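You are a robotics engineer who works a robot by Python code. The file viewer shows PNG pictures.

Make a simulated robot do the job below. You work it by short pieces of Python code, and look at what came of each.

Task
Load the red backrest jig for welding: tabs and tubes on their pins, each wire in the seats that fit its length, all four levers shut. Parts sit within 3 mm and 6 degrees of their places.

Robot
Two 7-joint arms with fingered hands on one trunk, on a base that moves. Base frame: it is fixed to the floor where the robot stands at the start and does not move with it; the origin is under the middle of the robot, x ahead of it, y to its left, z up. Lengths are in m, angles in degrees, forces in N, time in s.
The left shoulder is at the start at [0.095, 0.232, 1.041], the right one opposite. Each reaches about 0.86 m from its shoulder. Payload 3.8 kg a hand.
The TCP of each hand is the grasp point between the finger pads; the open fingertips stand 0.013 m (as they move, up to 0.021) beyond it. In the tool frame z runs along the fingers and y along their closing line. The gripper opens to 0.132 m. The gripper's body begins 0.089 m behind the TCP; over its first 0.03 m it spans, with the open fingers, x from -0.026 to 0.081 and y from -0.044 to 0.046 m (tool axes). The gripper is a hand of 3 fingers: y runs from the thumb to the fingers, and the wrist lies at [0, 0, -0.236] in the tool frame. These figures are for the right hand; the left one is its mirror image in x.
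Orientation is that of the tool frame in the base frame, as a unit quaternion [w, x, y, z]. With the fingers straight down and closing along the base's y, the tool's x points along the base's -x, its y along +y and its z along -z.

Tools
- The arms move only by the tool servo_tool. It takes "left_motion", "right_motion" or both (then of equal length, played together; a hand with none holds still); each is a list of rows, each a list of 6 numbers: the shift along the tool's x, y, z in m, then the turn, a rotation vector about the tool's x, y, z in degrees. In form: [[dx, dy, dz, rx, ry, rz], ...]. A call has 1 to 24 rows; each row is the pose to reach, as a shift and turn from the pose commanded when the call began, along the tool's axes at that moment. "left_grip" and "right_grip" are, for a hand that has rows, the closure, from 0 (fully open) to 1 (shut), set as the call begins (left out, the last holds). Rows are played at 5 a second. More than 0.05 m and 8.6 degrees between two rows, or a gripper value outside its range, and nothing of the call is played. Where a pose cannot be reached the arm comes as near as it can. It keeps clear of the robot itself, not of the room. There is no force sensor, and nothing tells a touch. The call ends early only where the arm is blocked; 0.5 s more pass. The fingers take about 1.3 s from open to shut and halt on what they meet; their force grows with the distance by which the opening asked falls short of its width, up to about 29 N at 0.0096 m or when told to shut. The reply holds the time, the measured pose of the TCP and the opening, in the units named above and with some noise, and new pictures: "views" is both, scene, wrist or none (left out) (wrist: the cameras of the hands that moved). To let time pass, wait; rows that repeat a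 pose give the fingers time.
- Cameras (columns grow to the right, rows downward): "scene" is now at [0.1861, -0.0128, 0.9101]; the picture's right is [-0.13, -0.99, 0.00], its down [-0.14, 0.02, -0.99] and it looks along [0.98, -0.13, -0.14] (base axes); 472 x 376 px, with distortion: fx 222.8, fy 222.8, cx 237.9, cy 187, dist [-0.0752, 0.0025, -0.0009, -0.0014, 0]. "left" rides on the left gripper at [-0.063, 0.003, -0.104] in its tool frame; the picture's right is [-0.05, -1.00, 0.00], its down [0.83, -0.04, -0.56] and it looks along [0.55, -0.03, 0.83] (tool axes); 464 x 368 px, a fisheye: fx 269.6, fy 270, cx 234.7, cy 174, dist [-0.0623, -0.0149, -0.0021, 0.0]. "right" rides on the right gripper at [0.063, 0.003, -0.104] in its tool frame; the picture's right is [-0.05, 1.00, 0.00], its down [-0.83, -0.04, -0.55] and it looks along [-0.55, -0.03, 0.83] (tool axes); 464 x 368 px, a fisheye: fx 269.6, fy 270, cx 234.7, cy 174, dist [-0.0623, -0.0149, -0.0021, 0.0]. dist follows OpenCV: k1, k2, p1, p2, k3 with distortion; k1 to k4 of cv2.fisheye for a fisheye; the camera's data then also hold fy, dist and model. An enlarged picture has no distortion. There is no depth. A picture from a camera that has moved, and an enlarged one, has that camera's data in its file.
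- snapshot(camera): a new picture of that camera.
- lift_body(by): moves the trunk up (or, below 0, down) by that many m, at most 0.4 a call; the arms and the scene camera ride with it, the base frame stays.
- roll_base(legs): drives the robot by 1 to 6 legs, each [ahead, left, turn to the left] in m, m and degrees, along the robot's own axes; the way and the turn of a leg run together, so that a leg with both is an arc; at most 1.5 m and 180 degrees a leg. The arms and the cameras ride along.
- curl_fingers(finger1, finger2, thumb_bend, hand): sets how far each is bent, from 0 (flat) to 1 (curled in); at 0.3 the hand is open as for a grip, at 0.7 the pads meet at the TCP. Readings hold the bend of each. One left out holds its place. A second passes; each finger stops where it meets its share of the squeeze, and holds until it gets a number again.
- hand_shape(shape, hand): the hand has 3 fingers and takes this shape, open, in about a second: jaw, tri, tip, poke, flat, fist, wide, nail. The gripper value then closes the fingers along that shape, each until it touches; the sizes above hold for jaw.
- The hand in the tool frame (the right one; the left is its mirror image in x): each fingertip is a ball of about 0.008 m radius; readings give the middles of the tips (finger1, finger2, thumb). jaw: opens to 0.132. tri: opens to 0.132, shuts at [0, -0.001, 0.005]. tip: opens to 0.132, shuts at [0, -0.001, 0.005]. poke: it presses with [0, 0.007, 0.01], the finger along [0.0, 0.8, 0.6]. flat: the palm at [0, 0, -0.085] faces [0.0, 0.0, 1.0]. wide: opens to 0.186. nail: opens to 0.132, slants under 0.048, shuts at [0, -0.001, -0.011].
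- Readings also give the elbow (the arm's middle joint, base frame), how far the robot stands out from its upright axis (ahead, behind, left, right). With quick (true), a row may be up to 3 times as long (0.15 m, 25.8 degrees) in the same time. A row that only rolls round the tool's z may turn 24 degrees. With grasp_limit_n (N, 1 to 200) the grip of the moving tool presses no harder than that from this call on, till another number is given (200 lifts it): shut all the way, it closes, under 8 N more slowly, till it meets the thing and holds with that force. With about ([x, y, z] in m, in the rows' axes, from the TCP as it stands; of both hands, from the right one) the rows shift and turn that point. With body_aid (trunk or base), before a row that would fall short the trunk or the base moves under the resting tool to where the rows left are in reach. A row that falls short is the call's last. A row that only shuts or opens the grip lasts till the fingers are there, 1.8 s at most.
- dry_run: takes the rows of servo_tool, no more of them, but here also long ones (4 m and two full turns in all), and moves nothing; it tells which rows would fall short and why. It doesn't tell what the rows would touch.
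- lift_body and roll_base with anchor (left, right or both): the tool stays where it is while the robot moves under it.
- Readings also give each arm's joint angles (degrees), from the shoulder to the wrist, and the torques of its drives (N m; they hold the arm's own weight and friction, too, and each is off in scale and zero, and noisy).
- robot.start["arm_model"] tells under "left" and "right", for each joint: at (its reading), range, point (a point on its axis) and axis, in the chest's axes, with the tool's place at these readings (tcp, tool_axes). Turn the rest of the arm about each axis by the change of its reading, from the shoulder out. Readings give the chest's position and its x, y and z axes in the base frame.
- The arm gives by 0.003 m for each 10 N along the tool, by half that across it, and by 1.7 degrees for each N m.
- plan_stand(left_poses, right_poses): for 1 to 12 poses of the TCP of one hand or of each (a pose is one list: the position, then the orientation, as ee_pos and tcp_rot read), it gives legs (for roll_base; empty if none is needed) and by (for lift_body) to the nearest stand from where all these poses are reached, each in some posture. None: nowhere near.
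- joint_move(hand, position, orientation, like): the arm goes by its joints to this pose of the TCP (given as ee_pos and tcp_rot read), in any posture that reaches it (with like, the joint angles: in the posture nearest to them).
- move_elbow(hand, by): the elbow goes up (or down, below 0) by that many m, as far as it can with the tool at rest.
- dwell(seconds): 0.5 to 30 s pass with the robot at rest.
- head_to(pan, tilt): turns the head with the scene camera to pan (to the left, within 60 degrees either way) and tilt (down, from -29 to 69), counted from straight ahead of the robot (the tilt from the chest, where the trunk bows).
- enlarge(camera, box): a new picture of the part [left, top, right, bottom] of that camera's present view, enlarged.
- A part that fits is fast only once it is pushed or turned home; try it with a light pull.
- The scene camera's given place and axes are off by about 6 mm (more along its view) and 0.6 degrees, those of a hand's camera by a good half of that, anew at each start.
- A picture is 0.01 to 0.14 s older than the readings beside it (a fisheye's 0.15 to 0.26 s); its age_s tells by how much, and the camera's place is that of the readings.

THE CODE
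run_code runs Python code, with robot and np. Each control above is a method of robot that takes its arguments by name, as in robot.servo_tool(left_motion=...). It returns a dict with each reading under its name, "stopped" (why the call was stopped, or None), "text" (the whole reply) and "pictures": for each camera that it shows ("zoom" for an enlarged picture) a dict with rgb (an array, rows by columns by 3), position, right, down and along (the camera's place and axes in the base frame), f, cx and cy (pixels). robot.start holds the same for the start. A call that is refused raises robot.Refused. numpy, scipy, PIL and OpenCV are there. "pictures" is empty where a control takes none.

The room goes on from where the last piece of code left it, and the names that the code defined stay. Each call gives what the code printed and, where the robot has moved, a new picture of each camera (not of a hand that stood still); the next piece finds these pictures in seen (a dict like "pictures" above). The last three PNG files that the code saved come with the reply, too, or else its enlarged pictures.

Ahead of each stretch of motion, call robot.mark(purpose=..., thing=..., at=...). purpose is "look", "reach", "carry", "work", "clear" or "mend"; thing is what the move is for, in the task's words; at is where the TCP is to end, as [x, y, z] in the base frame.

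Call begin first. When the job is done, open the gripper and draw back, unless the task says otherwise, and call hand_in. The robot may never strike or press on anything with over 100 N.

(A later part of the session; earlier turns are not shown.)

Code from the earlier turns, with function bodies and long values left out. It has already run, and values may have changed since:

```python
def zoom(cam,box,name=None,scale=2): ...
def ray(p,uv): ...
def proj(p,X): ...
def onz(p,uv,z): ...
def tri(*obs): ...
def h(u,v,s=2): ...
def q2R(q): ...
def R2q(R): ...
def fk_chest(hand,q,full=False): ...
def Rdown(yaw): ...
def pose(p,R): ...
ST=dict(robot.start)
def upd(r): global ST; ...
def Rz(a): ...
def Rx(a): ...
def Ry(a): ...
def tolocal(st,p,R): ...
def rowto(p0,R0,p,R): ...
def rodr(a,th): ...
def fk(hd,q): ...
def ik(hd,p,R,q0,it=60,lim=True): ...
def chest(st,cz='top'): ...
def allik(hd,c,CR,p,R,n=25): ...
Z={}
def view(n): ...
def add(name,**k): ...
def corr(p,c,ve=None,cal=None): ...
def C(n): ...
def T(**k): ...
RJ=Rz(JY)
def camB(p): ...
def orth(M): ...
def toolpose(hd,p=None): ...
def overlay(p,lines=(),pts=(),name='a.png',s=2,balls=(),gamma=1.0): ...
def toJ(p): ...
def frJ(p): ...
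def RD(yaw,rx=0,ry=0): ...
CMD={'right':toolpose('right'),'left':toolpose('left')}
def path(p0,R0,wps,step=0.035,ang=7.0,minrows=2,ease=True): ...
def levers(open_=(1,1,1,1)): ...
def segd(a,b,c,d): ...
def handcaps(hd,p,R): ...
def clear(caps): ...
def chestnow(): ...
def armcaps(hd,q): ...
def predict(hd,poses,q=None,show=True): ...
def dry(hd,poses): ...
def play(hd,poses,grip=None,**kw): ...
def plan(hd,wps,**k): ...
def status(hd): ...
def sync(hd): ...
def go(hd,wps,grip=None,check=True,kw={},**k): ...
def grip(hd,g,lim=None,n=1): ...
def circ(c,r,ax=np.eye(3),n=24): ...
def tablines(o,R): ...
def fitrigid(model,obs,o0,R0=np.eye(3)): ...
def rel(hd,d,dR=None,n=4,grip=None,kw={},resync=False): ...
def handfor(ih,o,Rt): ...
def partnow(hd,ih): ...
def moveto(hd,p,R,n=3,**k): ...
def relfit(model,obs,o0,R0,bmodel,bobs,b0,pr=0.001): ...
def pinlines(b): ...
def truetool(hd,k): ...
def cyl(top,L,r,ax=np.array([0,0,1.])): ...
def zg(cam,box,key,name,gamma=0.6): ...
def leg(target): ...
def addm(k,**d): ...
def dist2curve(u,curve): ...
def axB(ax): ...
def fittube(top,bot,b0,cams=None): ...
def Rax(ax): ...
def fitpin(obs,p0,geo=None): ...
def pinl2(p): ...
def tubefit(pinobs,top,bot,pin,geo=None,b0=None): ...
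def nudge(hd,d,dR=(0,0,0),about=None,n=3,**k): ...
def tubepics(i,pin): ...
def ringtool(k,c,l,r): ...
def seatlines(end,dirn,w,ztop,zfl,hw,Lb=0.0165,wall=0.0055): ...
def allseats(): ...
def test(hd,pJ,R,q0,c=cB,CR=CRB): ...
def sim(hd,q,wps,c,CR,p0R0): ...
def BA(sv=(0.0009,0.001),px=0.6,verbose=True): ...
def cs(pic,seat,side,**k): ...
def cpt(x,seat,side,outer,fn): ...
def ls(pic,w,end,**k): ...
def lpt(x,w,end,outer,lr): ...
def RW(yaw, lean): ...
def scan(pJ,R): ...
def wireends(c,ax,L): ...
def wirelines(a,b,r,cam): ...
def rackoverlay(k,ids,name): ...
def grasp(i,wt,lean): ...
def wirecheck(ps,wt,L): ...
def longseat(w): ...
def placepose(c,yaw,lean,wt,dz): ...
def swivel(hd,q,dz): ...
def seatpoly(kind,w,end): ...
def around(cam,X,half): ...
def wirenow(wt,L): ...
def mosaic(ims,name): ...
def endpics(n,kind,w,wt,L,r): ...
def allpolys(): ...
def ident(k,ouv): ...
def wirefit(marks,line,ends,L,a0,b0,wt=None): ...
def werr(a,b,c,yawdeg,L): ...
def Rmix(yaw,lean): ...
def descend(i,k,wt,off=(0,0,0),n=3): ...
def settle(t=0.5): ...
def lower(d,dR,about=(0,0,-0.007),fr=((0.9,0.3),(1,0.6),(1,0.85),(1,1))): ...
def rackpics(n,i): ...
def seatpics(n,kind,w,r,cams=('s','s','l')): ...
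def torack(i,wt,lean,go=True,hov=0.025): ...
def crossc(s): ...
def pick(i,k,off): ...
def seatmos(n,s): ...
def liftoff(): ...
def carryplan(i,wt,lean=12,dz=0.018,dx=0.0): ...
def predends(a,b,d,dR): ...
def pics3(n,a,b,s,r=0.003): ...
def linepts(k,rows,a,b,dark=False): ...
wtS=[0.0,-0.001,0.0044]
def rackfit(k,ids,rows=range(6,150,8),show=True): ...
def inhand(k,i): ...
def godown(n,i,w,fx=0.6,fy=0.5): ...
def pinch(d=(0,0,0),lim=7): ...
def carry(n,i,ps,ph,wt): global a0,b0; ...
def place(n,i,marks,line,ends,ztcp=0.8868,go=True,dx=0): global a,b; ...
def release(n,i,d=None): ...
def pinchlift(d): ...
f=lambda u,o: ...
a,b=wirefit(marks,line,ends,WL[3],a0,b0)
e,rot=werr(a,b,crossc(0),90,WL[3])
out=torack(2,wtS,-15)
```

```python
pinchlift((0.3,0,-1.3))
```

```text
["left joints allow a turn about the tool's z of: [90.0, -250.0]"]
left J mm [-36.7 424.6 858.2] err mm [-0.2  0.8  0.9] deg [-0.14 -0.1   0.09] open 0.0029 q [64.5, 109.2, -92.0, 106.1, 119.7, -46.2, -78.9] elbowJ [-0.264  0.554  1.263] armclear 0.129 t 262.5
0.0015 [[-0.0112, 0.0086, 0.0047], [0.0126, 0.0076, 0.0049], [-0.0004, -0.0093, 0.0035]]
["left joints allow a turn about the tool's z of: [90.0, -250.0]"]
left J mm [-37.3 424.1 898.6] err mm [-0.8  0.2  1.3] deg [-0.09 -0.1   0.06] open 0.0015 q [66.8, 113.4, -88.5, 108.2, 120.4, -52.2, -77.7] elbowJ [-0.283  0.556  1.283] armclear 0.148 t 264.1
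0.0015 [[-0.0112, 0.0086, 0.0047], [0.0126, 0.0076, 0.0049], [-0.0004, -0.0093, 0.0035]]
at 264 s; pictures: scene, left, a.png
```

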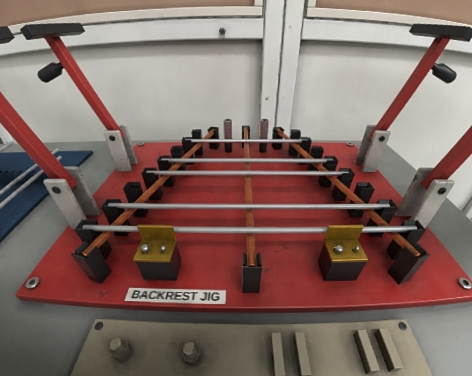

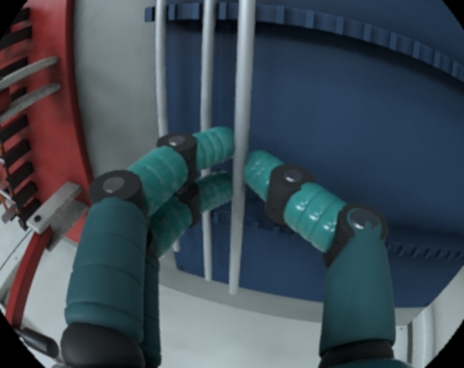

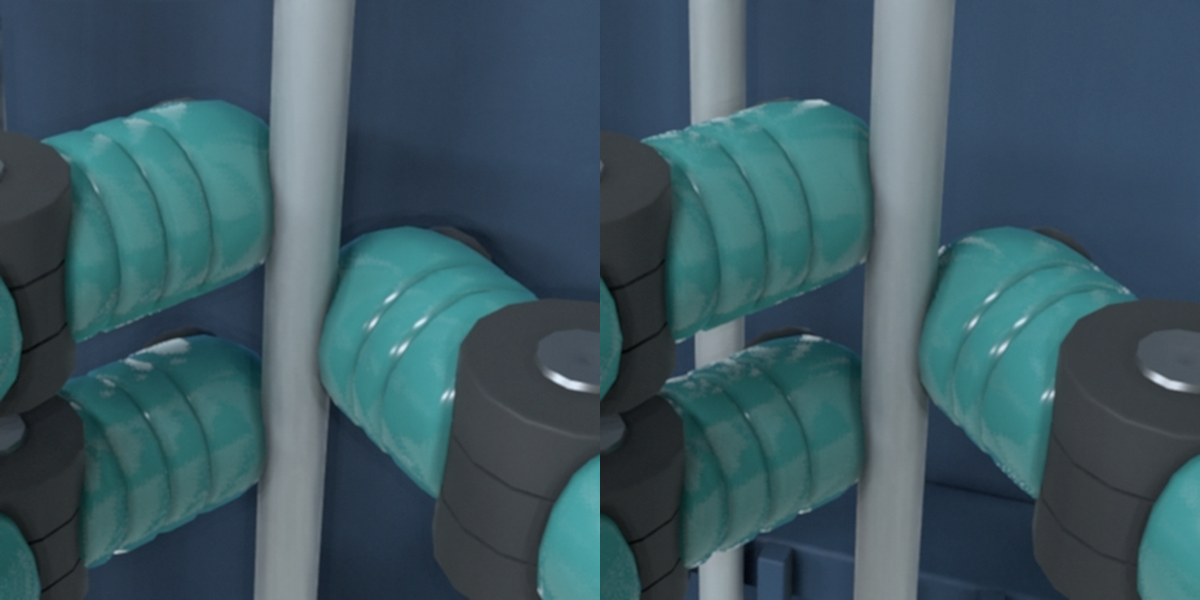

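```python
zA=zoom('left',[215,125,265,195]); settle(2.0); zB=zoom('left',[215,125,265,195]); print(ST['left_opening'],ST['left_fingertips'])
mosaic([overlay(z_,name=None,gamma=0.8).resize((700,700)) for z_ in(zA,zB)],'a.png')
```

```text
0.001 [[-0.0112, 0.0086, 0.0047], [0.0125, 0.0084, 0.0061], [-0.0004, -0.0093, 0.0035]]
at 266 s; pictures: scene, a.png
```

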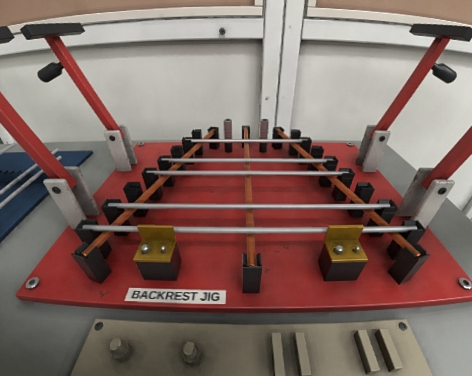

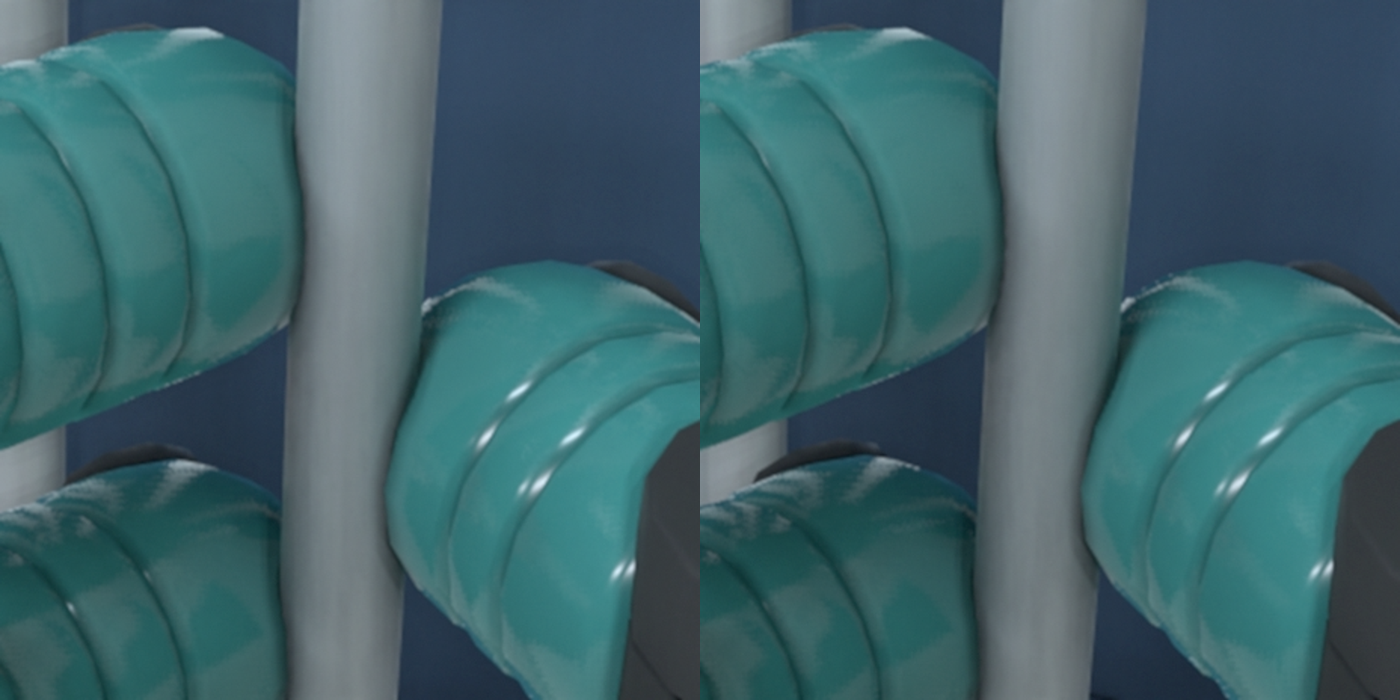

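```python
wt=[0.0,-0.0005,0.003]
ps,ok,ph=carryplan(2,wt,lean=12,dz=0.019,dx=-0.007)
for p,R in ps[:8]: print(toJ(p).round(3),round(clear(handcaps('left',p,R)),3))
```

```text
23 rows
pred err 0.0002 armclear 0.027 handclear 0.030 q [  86.   40.  -72.   77.   74.  -82. -108.] elbowJ [-0.055  0.27   1.158]
23 rows: every row is in reach
wire clear 0.048 at row 11, max y 0.538
[-0.037  0.425  0.919] 0.079
[-0.037  0.427  0.958] 0.07
[-0.036  0.427  0.998] 0.069
[-0.035  0.426  1.046] 0.082
[-0.032  0.424  1.086] 0.098
[-0.029  0.419  1.103] 0.1
[-0.025  0.397  1.112] 0.086
[-0.019  0.358  1.118] 0.064
at 266 s; pictures: scene
```

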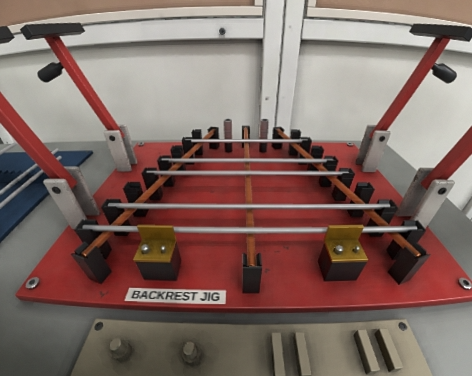

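```python
zs=[toJ(p)[2] for p,R in ps]; k=max(i for i,z in enumerate(zs) if z>1.05 and toJ(ps[i][0])[1]<0.1); print(k,toJ(ps[k][0]))
q1=predict('left',ps[:k+1]); q2=swivel('left',q1,0.05); predict('left',ps[k+1:],q2)
robot.mark(purpose='carry',thing='cross wire',at=list(ph-[0,0,0.012]))
p0,R0=CMD['left']; first=ps[:k]+[((ps[k][0]*0.6+ps[k-1][0]*0.4),ps[k][1])]
play('left',first)
r=upd(robot.move_elbow(hand='left',by=0.05)); print(r['stopped']); status('left'); print(ST['left_opening'])
ps2=path(*CMD['left'],[(ph+RJ@[-0.012,0,0.09],ps[-1][1]),(ph,ps[-1][1])],step=0.04,ang=7); ps2[-1:]=[((ps2[-2][0]*0.3+ps2[-1][0]*0.7),ps2[-1][1]),ps2[-1]]
predict('left',ps2)
carry(91,2,ps2,ph,wt)
```

```text
16 [0.0875 0.0304 1.0729]
pred err 0.0000 armclear 0.101 handclear 0.030 q [  99.   49.  -64.   83.   89. -100.  -97.] elbowJ [-0.059  0.294  1.245]
pred err 0.0002 armclear 0.072 handclear 0.142 q [  96.   42.  -89.   77.   86.  -71. -106.] elbowJ [-0.053  0.262  1.206]
["left joints allow a turn about the tool's z of: [70.0, -270.0]"]
left J mm [  80.1   40.7 1083.1] err mm [-2.5  0.5  0.3] deg [ 0.12  0.06 -0.14] open 0.0008 q [100.6, 51.7, -66.9, 85.8, 91.5, -99.2, -96.5] elbowJ [-0.062  0.306  1.254] armclear 0.110 t 269.9
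None
left J mm [  79.5   42.9 1083.5] err mm [-3.2  2.7  0.7] deg [ 0.04 -0.    0.01] open 0.0008 q [111.1, 54.1, -84.5, 85.9, 101.3, -88.6, -97.7] elbowJ [-0.08   0.311  1.3  ] armclear 0.143 t 271.1
0.0008
pred err 0.0002 armclear 0.075 handclear 0.142 q [  97.   42.  -91.   77.   87.  -70. -106.] elbowJ [-0.054  0.26   1.21 ]
["left joints allow a turn about the tool's z of: [60.0, -280.0]"]
left J mm [118.7   1.2 900.2] err mm [-1.8  1.3 -0.5] deg [ 0.15 -0.13 -0.22] open 0.0011 q [96.3, 41.7, -90.9, 77.2, 86.2, -70.1, -106.2] elbowJ [-0.054  0.265  1.206] armclear 0.073 t 272.8
model ends [120.  100.8 897.8] [119.2 -98.5 897.3]
at 273 s; pictures: scene, left, a.png, b.png, c.png
```

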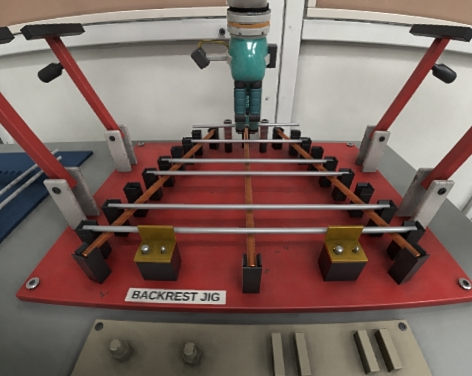

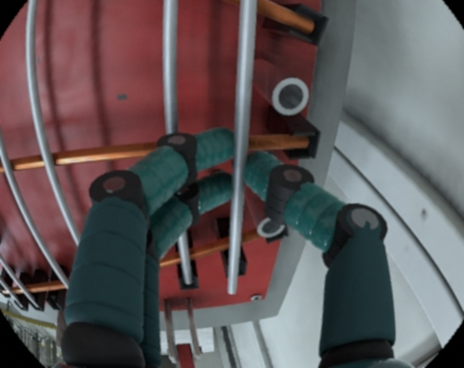

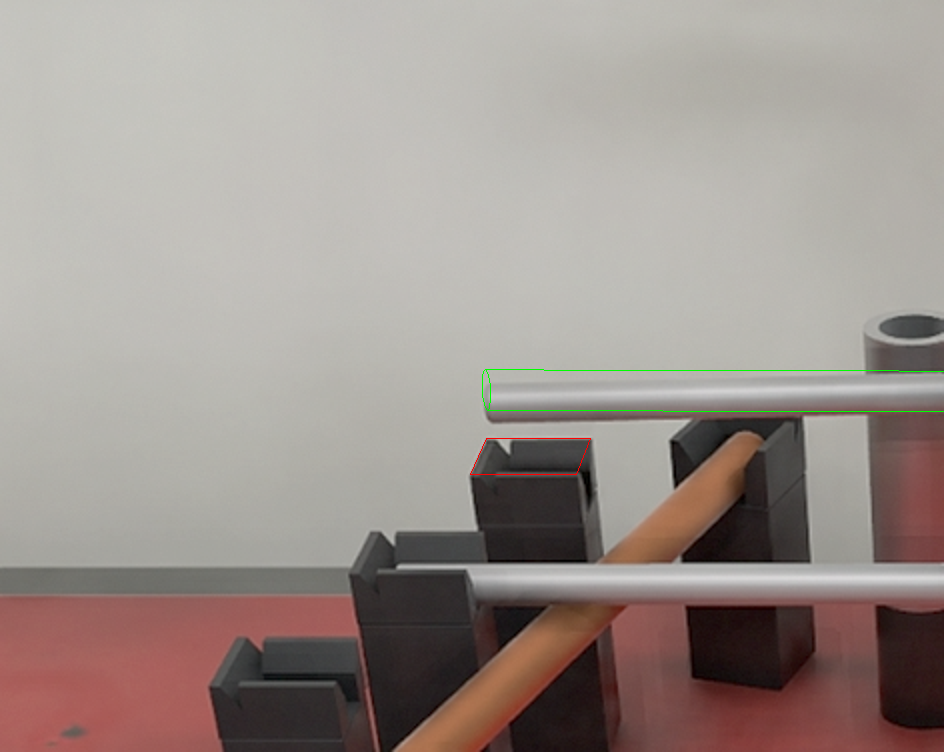

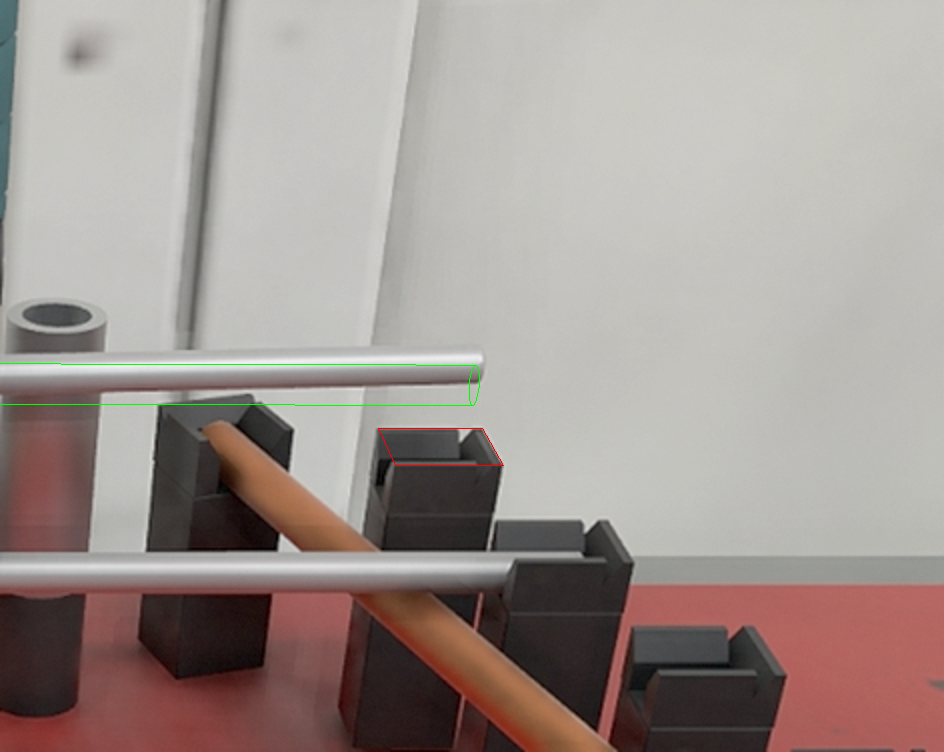

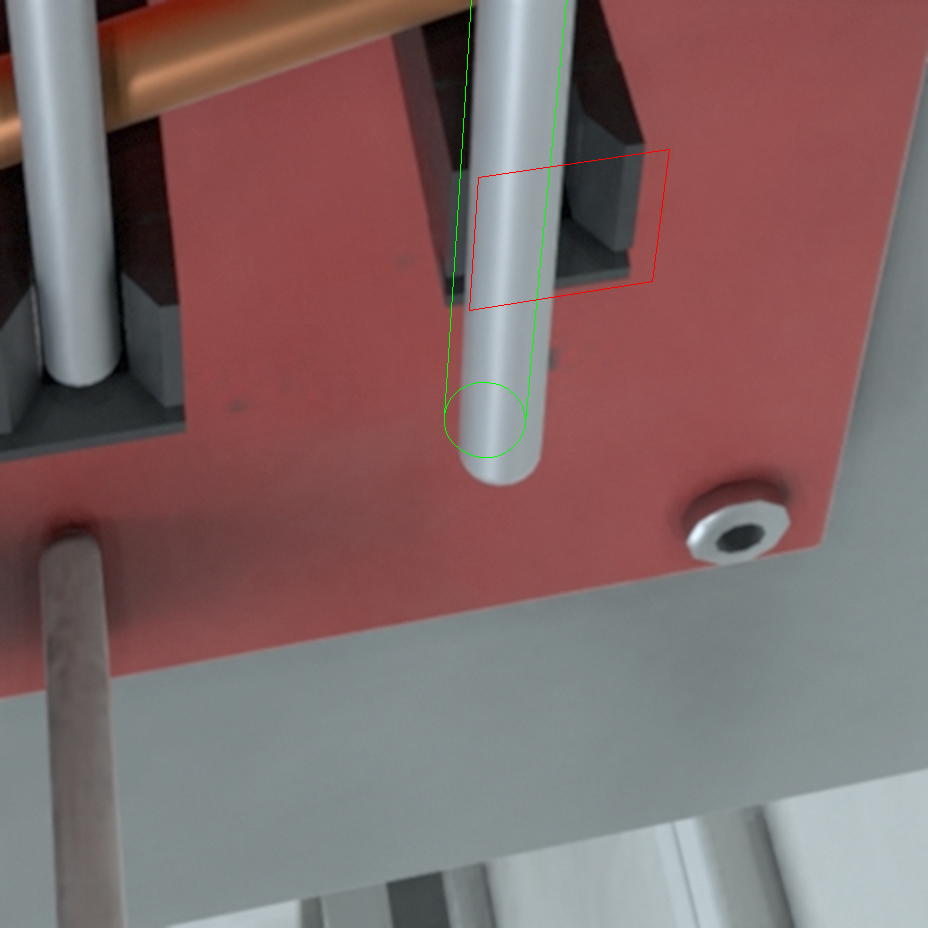

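```python
marks={'s91a':[((486,438),(487,440)),((470,475),(470,476)),((591,438),(591,440))],
 's91b':[((378,428),(378,429)),((482,429),(480,430)),((503,465),(502,465))],
 'l91b':[((469,310),(445,305)),((652,282),(629,277)),((669,149),(645,143))]}
line={'s91a':[(800,394)],'s91b':[(130,372)],'l91b':[(526,0)]}
ends={'s91a':{'a':(490,402)},'s91b':{'b':(478,365)},'l91b':{'b':(500,448)}}
place(91,2,marks,line,ends,go=False,ztcp=0.8875)
overlay(C('l91c'),wirelines(a,b,0.003,C('l91c')),name='a.png',gamma=0.7,balls=[(frJ([0.1385,0.0359,0.9025]),0.007)])
```

```text
row 10 width 60 off px -16.5
row 200 width 54 off px -12.2
row 400 width 48 off px -8.0
l91 [ 0.6 -1.3 -0.4] [-0.03  0.01  0.31] | s91 [-1.3 -0.1  0.3] [-0.03 -0.01  0.04] | 
res [-0.1 -0.1 -0.1  0.1 -0.2 -0.2 -0.1  0.2  0.4 -0.1  0.1  0.4  0.1  0.1 -0.1 -0.1  0.2  0.1 -0.1  0.1  0.1  0.1 -0.1 -0.   0.4 -0.2 -0.3 -0.3 -0.1 -0.1]
ends [120.  100.1 896.2] [121.8 -99.2 900. ] sd [0.5 0.4 0.3] [0.26 0.18]
in hand [-0.5 -1.   2.2] [-0.67 -1.06] true-cmd [-1.   0.  -0.7]
centre err mm [-7.7  0.4 19.2] end errs [-8.6  0.3 17.3] [-6.8  0.4 21.1] fix rot [ 1.08 -0.   -0.52]
move [  7.7  -0.4 -12.5]
at 273 s; pictures: a.png
```

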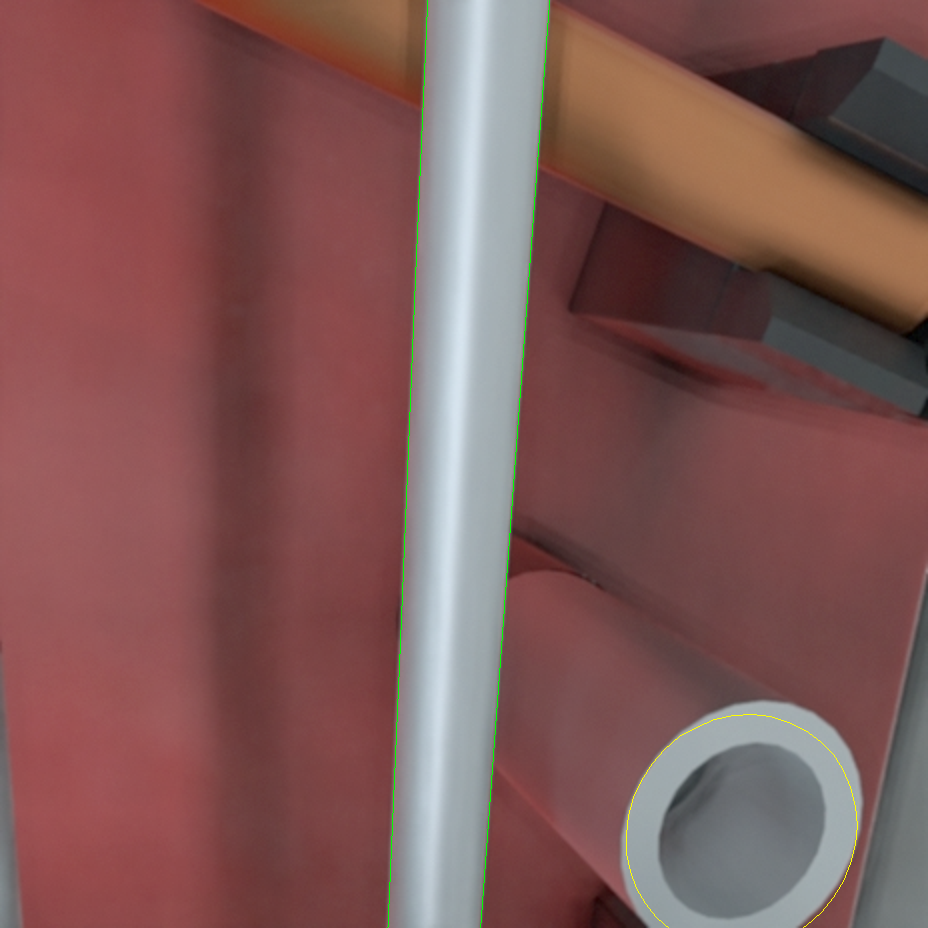

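```python
p,R=truetool('left','l91b'); ab=((a+b)/2-p)@RJ
lower([6.2,-0.4,-12.8],rot,about=ab,fr=((0.5,0.15),(0.9,0.4),(1,0.7),(1,0.9),(1,1))); settle(); seatmos(92,7)
```

```text
["left joints allow a turn about the tool's z of: [60.0, -280.0]"]
left J mm [123.8  -0.6 888.8] err mm [-2.9 -0.1  0.8] deg [ 0.12 -0.09 -0.01] open 0.0011 q [95.0, 40.9, -90.8, 75.4, 85.6, -68.7, -106.4] elbowJ [-0.054  0.259  1.203] armclear 0.067 t 274.5
at 275 s; pictures: scene, left, a.png
```

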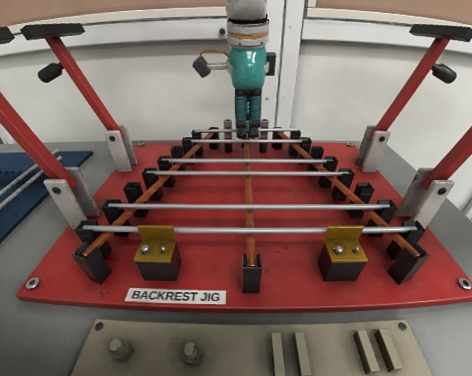

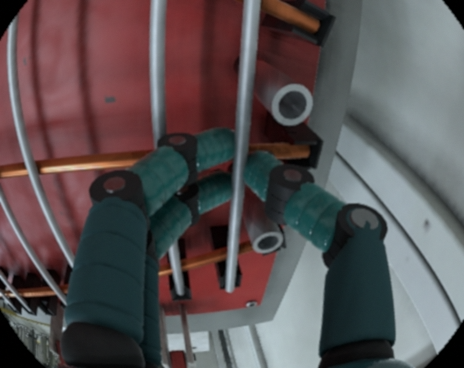

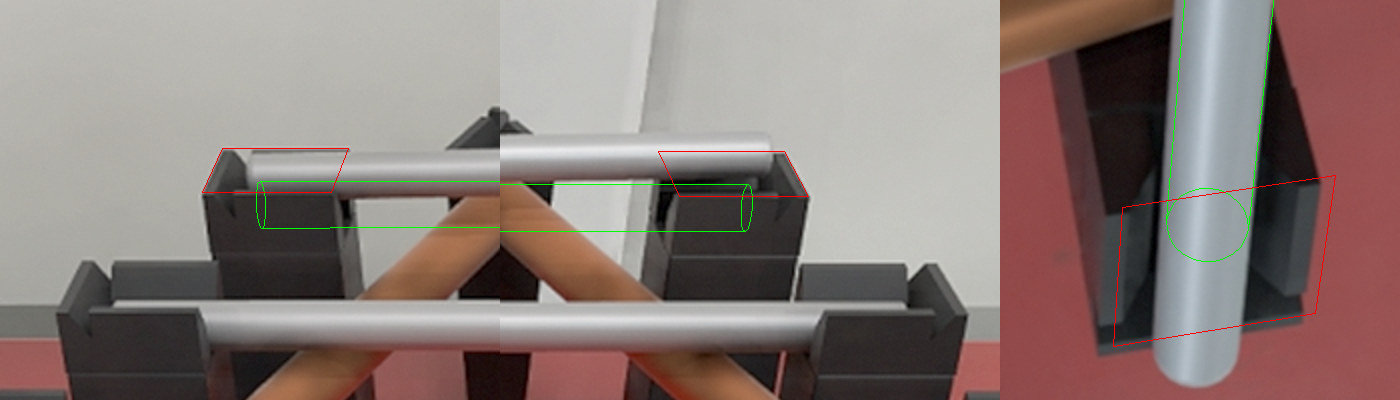

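```python
release(93,2)
```

```text
open 0.0149 [[-0.0118, 0.0147, 0.005], [0.012, 0.0146, 0.0042], [-0.0006, -0.0157, 0.0038]] None
at 277 s; pictures: scene, left, a.png
```

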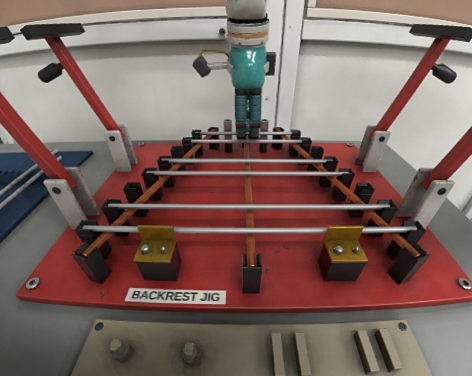

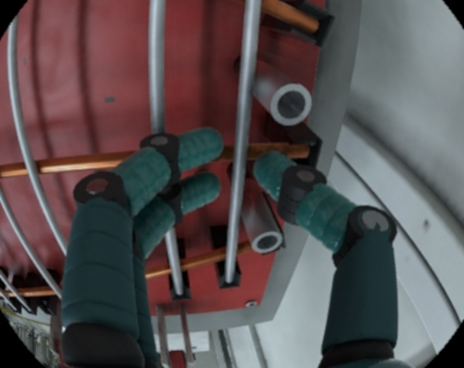

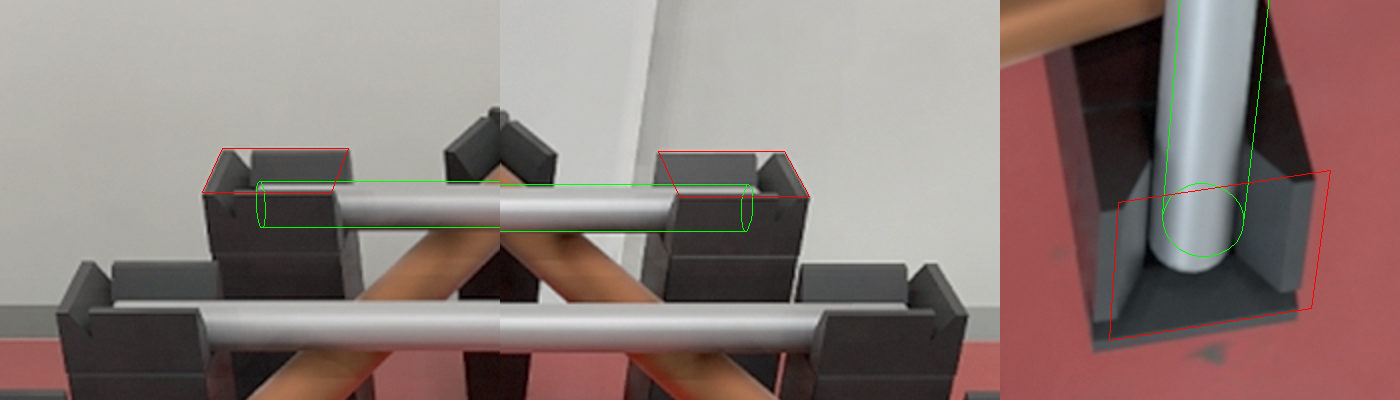

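```python
wtS=[0.0,-0.001,0.0049]
out=torack(1,wtS,-16)
if out is True:
    rackpics(94,1)
    try: w0=inhand('l94a',1)
    except Exception as ex: print(ex)
```

```text
22 rows
pred err 0.0001 armclear 0.077 handclear 0.026 q [  86.  111. -109.  110.  117.  -50.  -74.] elbowJ [-0.271  0.554  1.274]
22 rows: every row is in reach
["left joints allow a turn about the tool's z of: [90.0, -240.0]"]
left J mm [-38.8 402.9 882.6] err mm [-2.   1.8  0.2] deg [-0.04  0.12 -0.33] open 0.0136 q [85.7, 110.9, -108.5, 109.6, 117.6, -49.6, -74.9] elbowJ [-0.269  0.555  1.271] armclear 0.124 t 281.9
reported [ 2.   0.7 31. ] by cmd [-0.  -1.  29.9]
l94a dy,dz mm [-2.3  -0.06] res {1: (18, np.float64(-0.0))}
  wire in tool [ 2.  -1.5 30.3]
at 282 s; pictures: scene, left, a.png, b.png
```

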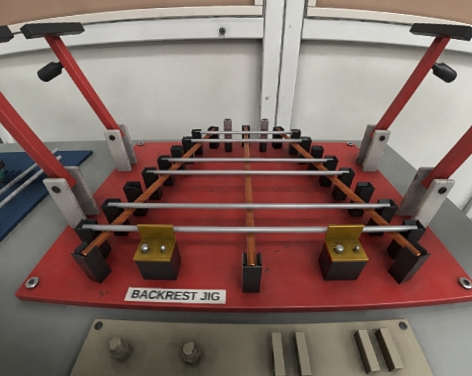

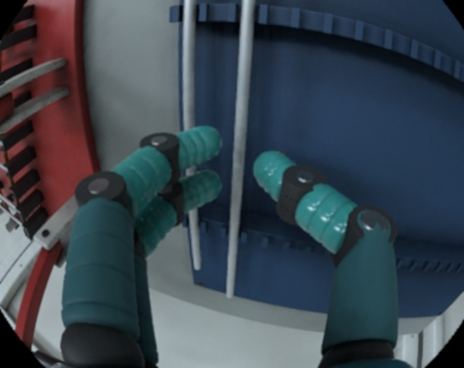

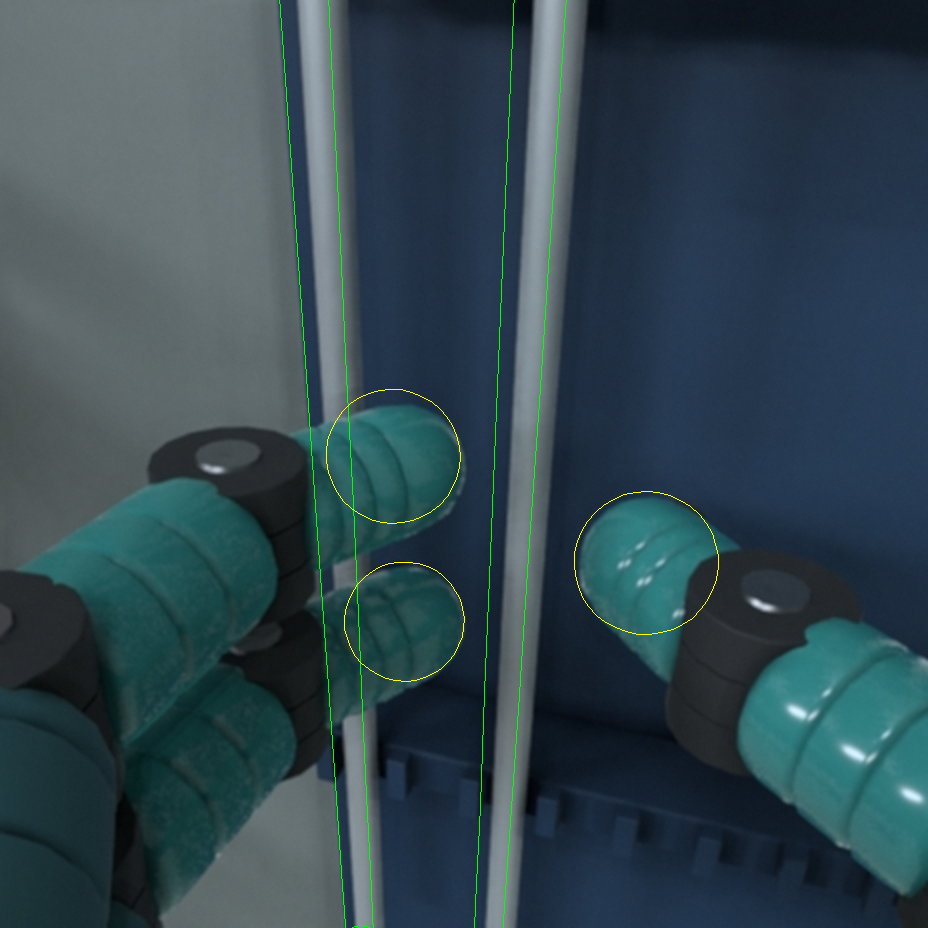

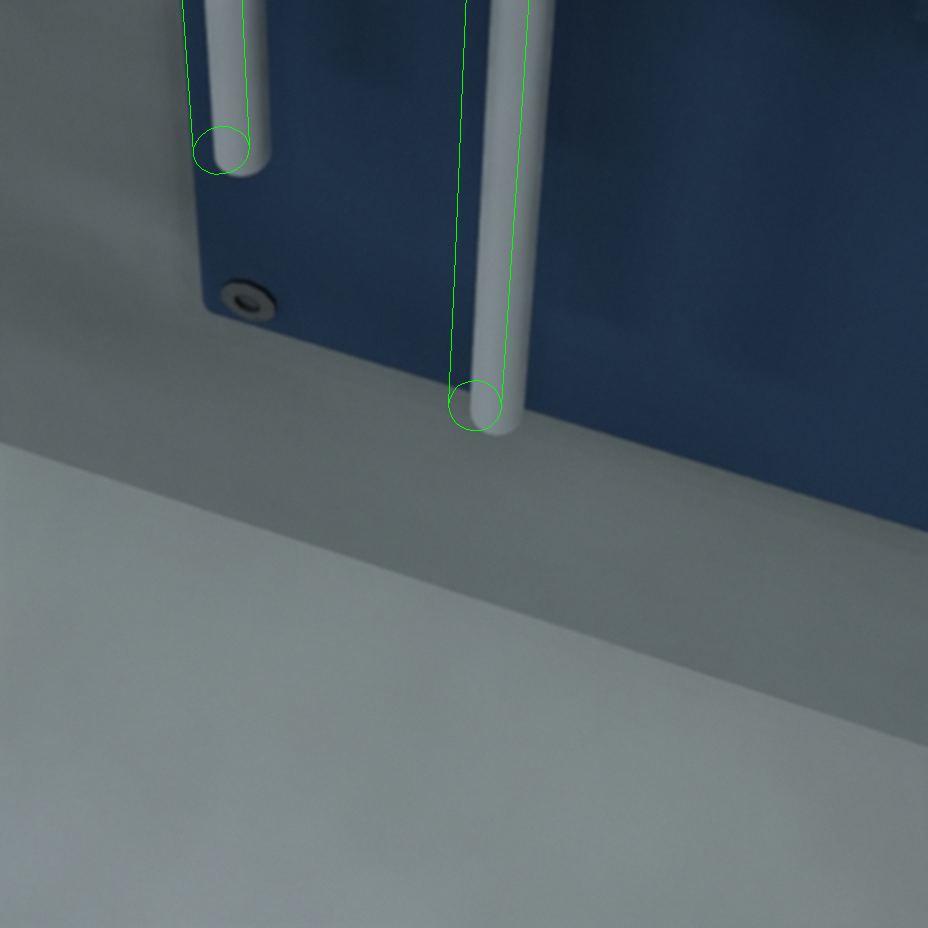

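```python
def godown2(i,w,fx=0.4,fy=0.5):
    p0,R0=CMD['left']; d=(w-np.array(wtS))*[fx,fy,1]; robot.mark(purpose='reach',thing='cross wire',at=list(p0+R0@d))
    play('left',[(p0+R0@(d*[a_,a_,b_]),R0) for a_,b_ in((0.8,0.35),(1,0.75),(1,0.95),(1,1))])
godown2(1,np.array([0.002,-0.0015,0.0301])); pinchlift((0,0,0))
```

```text
["left joints allow a turn about the tool's z of: [90.0, -240.0]"]
left J mm [-38.2 396.2 859.2] err mm [-2.1  1.7  1. ] deg [-0.11  0.09 -0.38] open 0.0136 q [83.4, 108.0, -109.7, 109.1, 117.2, -45.2, -74.4] elbowJ [-0.254  0.549  1.268] armclear 0.107 t 283.6
["left joints allow a turn about the tool's z of: [90.0, -240.0]"]
left J mm [-38.3 396.3 859.1] err mm [-2.2  1.9  0.9] deg [-0.11  0.09 -0.35] open 0.0019 q [83.3, 108.0, -109.7, 109.1, 117.2, -45.2, -74.4] elbowJ [-0.254  0.549  1.268] armclear 0.107 t 285.2
0.0022 [[-0.0122, 0.0088, 0.0063], [0.0119, 0.0083, 0.0047], [-0.0002, -0.0098, 0.0038]]
["left joints allow a turn about the tool's z of: [100.0, -240.0]"]
left J mm [-37.  395.9 897.7] err mm [-0.9  1.4 -0.5] deg [-0.16  0.22 -0.38] open 0.0022 q [85.9, 112.2, -105.7, 111.1, 117.0, -52.0, -72.8] elbowJ [-0.276  0.556  1.275] armclear 0.125 t 286.9
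0.0022 [[-0.0122, 0.0088, 0.0063], [0.0119, 0.0083, 0.0047], [-0.0002, -0.0098, 0.0038]]
at 287 s; pictures: scene, left, a.png
```

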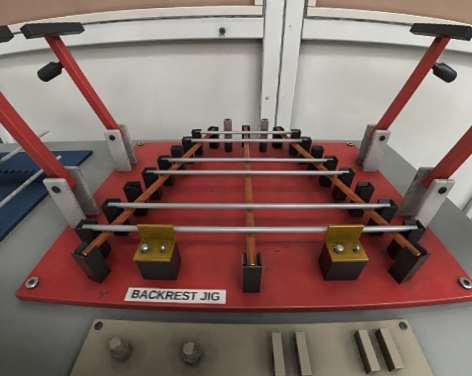

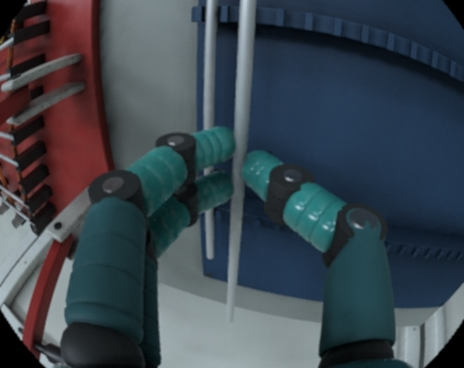

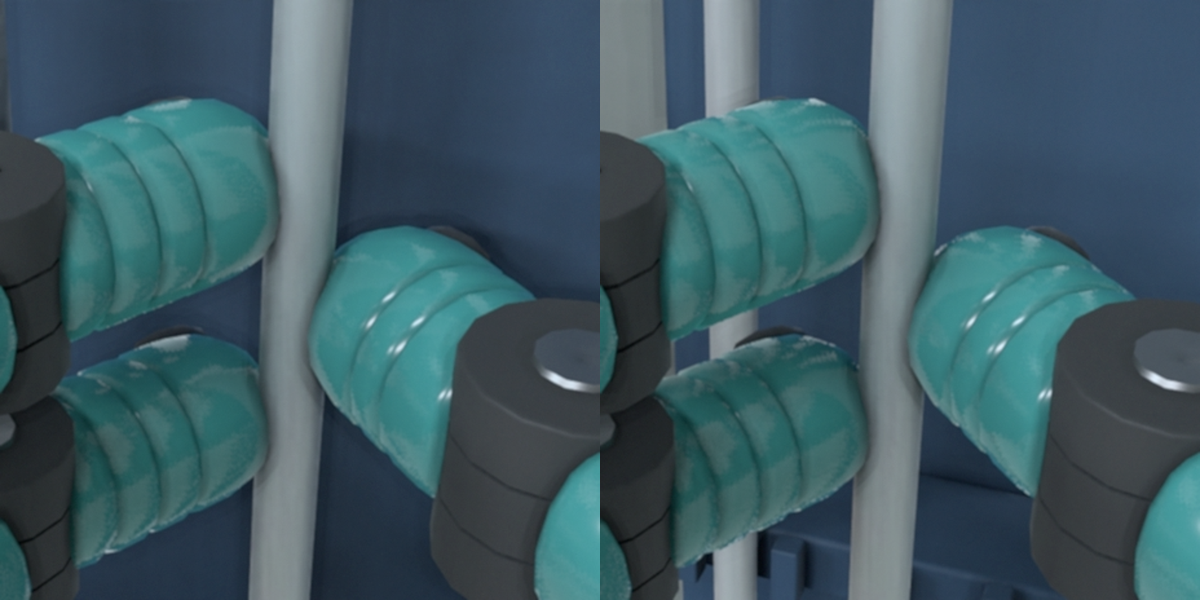

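```python
wt=[0.0,-0.0006,0.0048]
ps,ok,ph=carryplan(1,wt,lean=8,dz=0.018)
if ok: carry(96,1,ps,ph,wt); Z['l96c']=zoom('left',[205,0,285,100])
```

```text
22 rows
pred err 0.0000 armclear 0.078 handclear 0.029 q [ 96.  46. -88. 113.  81. -77. -76.] elbowJ [-0.055  0.287  1.214]
22 rows: every row is in reach
wire clear 0.039 at row 12, max y 0.512
["left joints allow a turn about the tool's z of: [90.0, -250.0]"]
left J mm [-55.5   1.7 902.6] err mm [-1.8  1.9  1. ] deg [ 0.01  0.09 -0.08] open 0.0022 q [98.4, 46.8, -91.0, 112.9, 82.3, -73.8, -75.5] elbowJ [-0.054  0.285  1.224] armclear 0.087 t 291.7
model ends [-54.1 157.3 897.7] [ -54.3 -153.9  897.8]
at 292 s; pictures: scene, left, a.png, b.png, c.png
```

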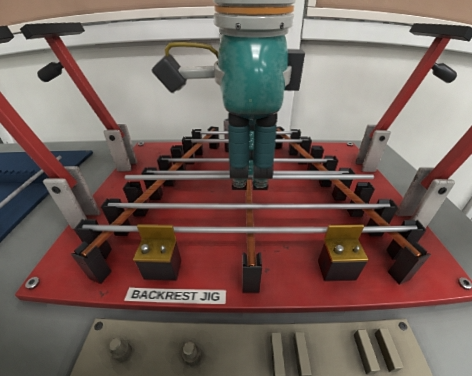

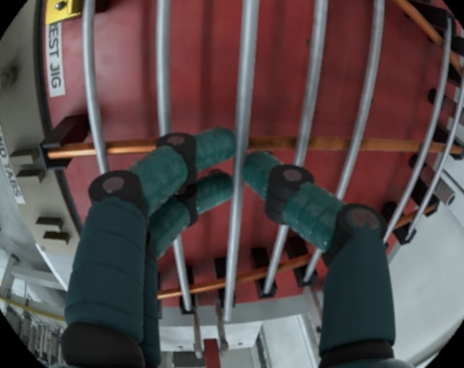

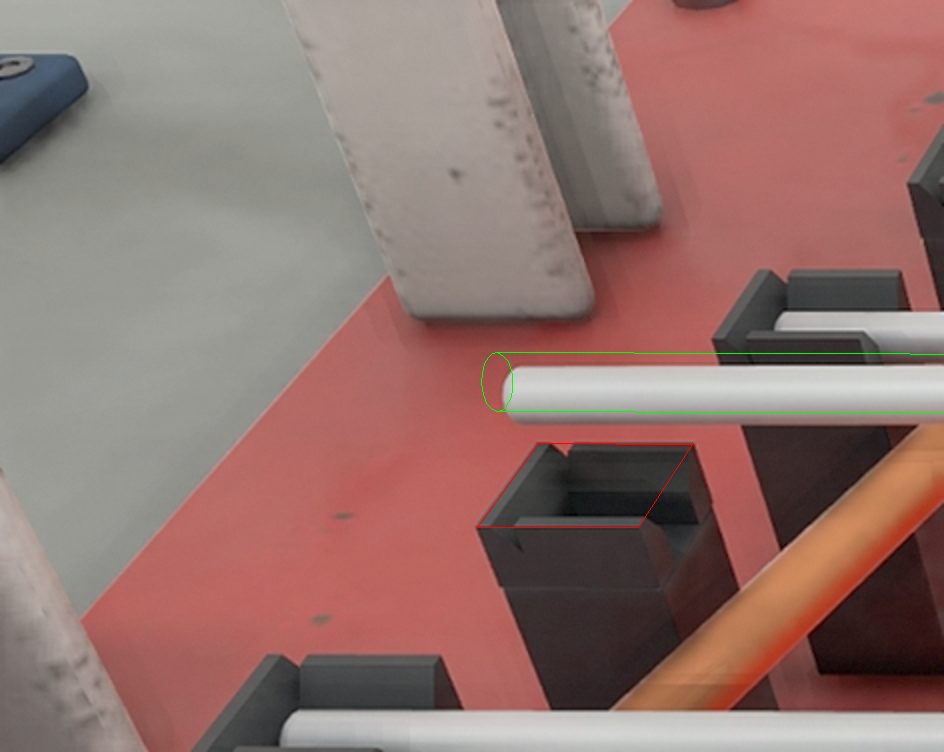

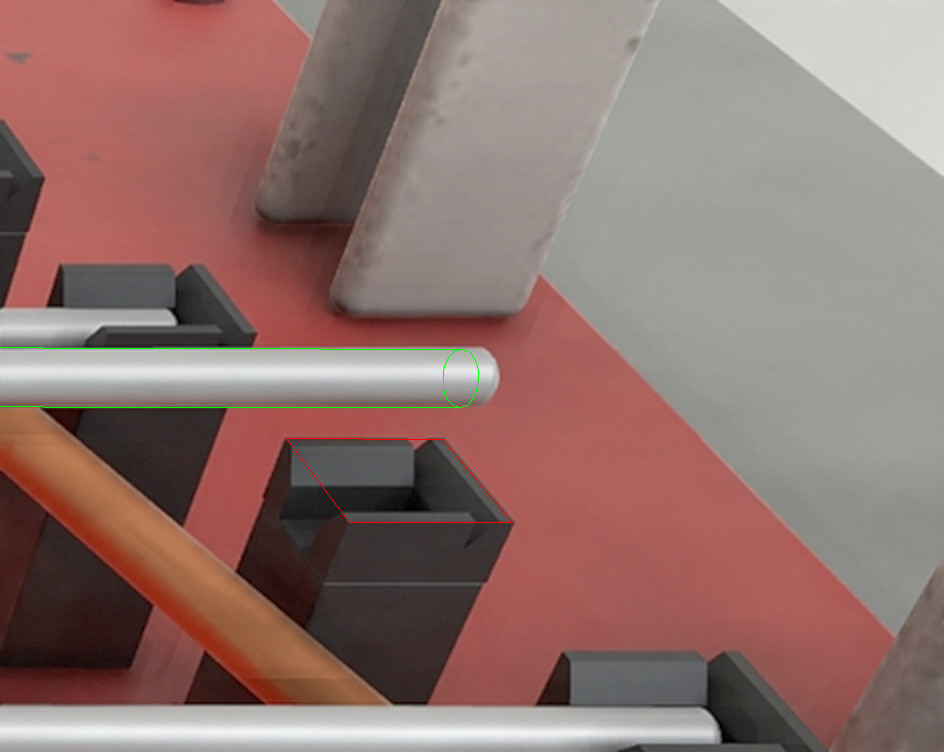

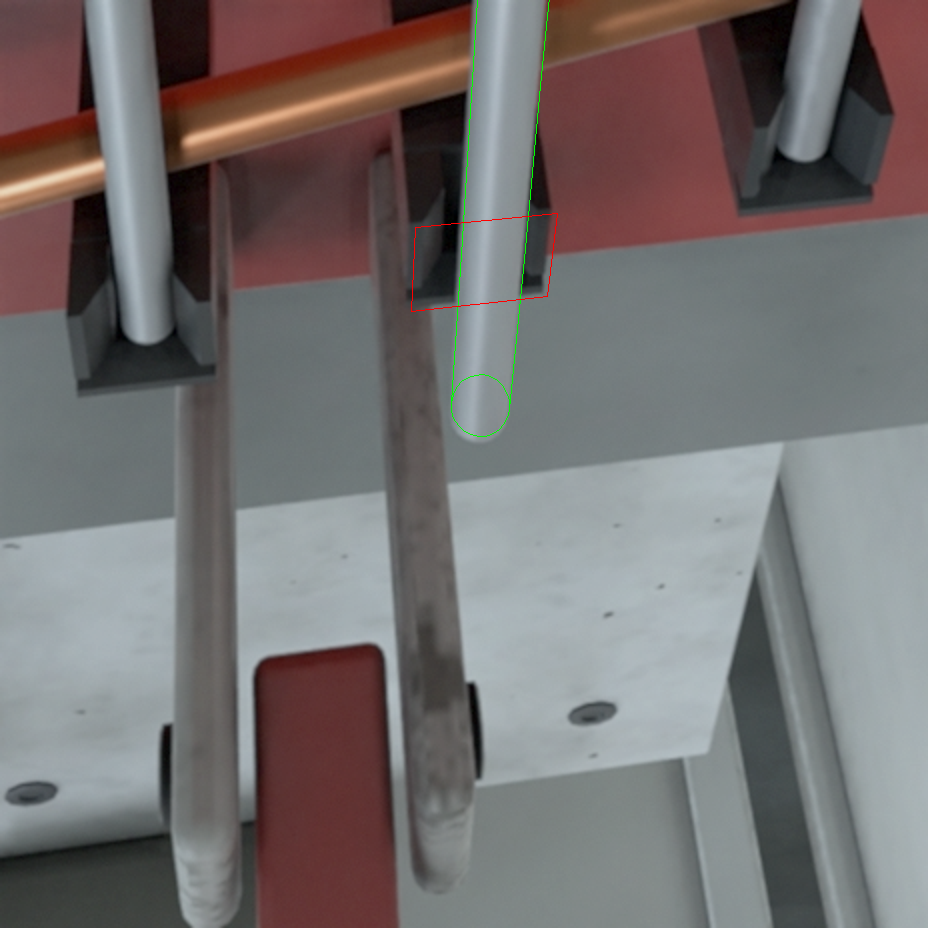

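```python
marks={'s96a':[((538,443),(539,443)),((477,526),(477,526)),((694,444),(694,444))],
 's96b':[((286,438),(285,438)),((442,439),(440,438)),((514,522),(514,522))],
 'l96b':[((413,311),(408,307)),((547,296),(542,292))]}
line={'s96a':[(900,395)],'s96b':[(100,377)],'l96b':[(510,0)]}
ends={'s96a':{'a':(521,395)},'s96b':{'b':(480,376)},'l96b':{'b':(479,411)}}
place(96,1,marks,line,ends,ztcp=0.8875)
```

```text
row 10 width 63 off px -7.7
row 200 width 58 off px -6.8
row 400 width 52 off px -5.6
l96 [-0.9 -0.1  0.1] [-0.03  0.03  0.3 ] | s96 [-1.4 -0.   0.2] [-0.03 -0.    0.04] | 
res [-0.1  0.   0.2  0.1 -0.2 -0.1  0.2  0.   0.5  0.1 -0.5  0.  -0.2 -0.   0.3  0.1  0.2  0.  -0.1 -0.1  0.1  0.   0.1  0.1 -0.  -0.1 -0.  -0.1]
ends [-54.7 155.1 896.4] [ -53.9 -156.1  897.8] sd [0.3 0.4 0.2] [0.15 0.13]
in hand [ 2.2 -1.1  5.6] [ 0.08 -0.22] true-cmd [-2.4  1.8  0.9]
centre err mm [-1.8 -0.6 18.2] end errs [-2.2 -0.6 17.5] [-1.4 -0.6 18.9] fix rot [ 0.25 -0.   -0.14]
move [  1.8   0.6 -15. ]
["left joints allow a turn about the tool's z of: [90.0, -250.0]"]
left J mm [-52.9  -0.  889.6] err mm [-1.  -0.5  3. ] deg [-0.41  0.06  0.03] open 0.0022 q [97.1, 46.1, -91.7, 112.0, 80.7, -73.0, -75.6] elbowJ [-0.055  0.287  1.215] armclear 0.078 t 293.2
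at 294 s; pictures: scene, left, a.png
```

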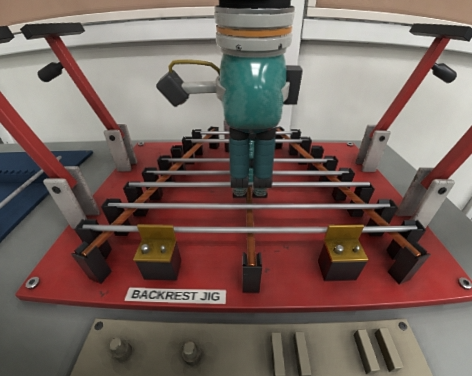

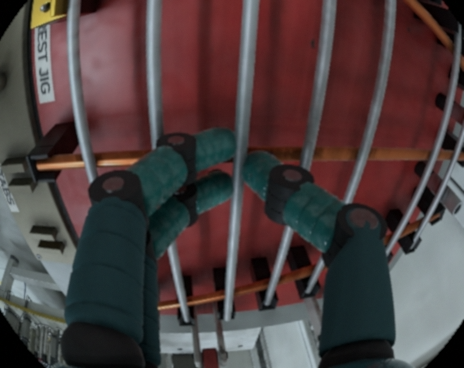

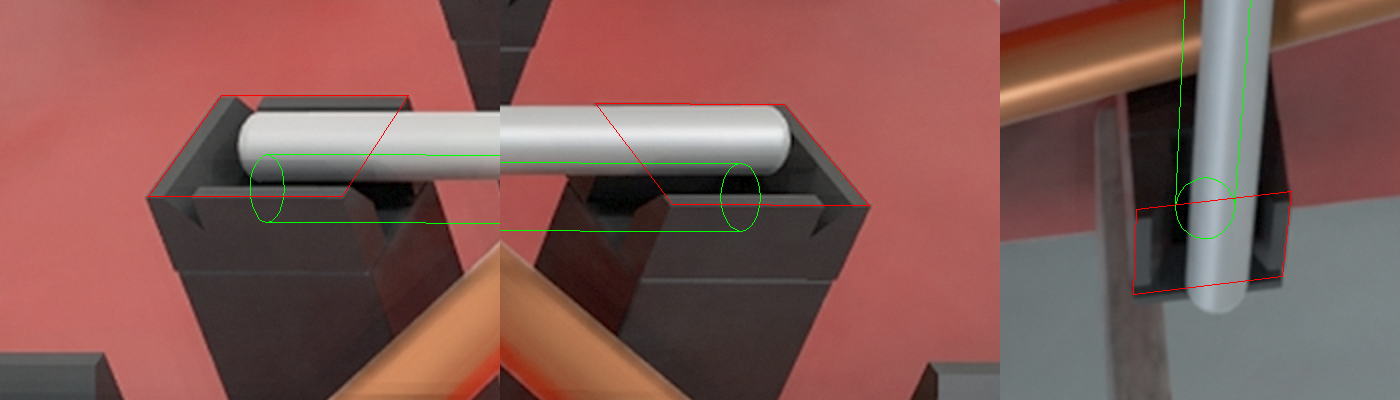

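```python
release(98,1)
```

```text
open 0.0165 [[-0.013, 0.0149, 0.0057], [0.0122, 0.0145, 0.0047], [-0.0002, -0.0175, 0.0041]] None
at 296 s; pictures: scene, left, a.png
```

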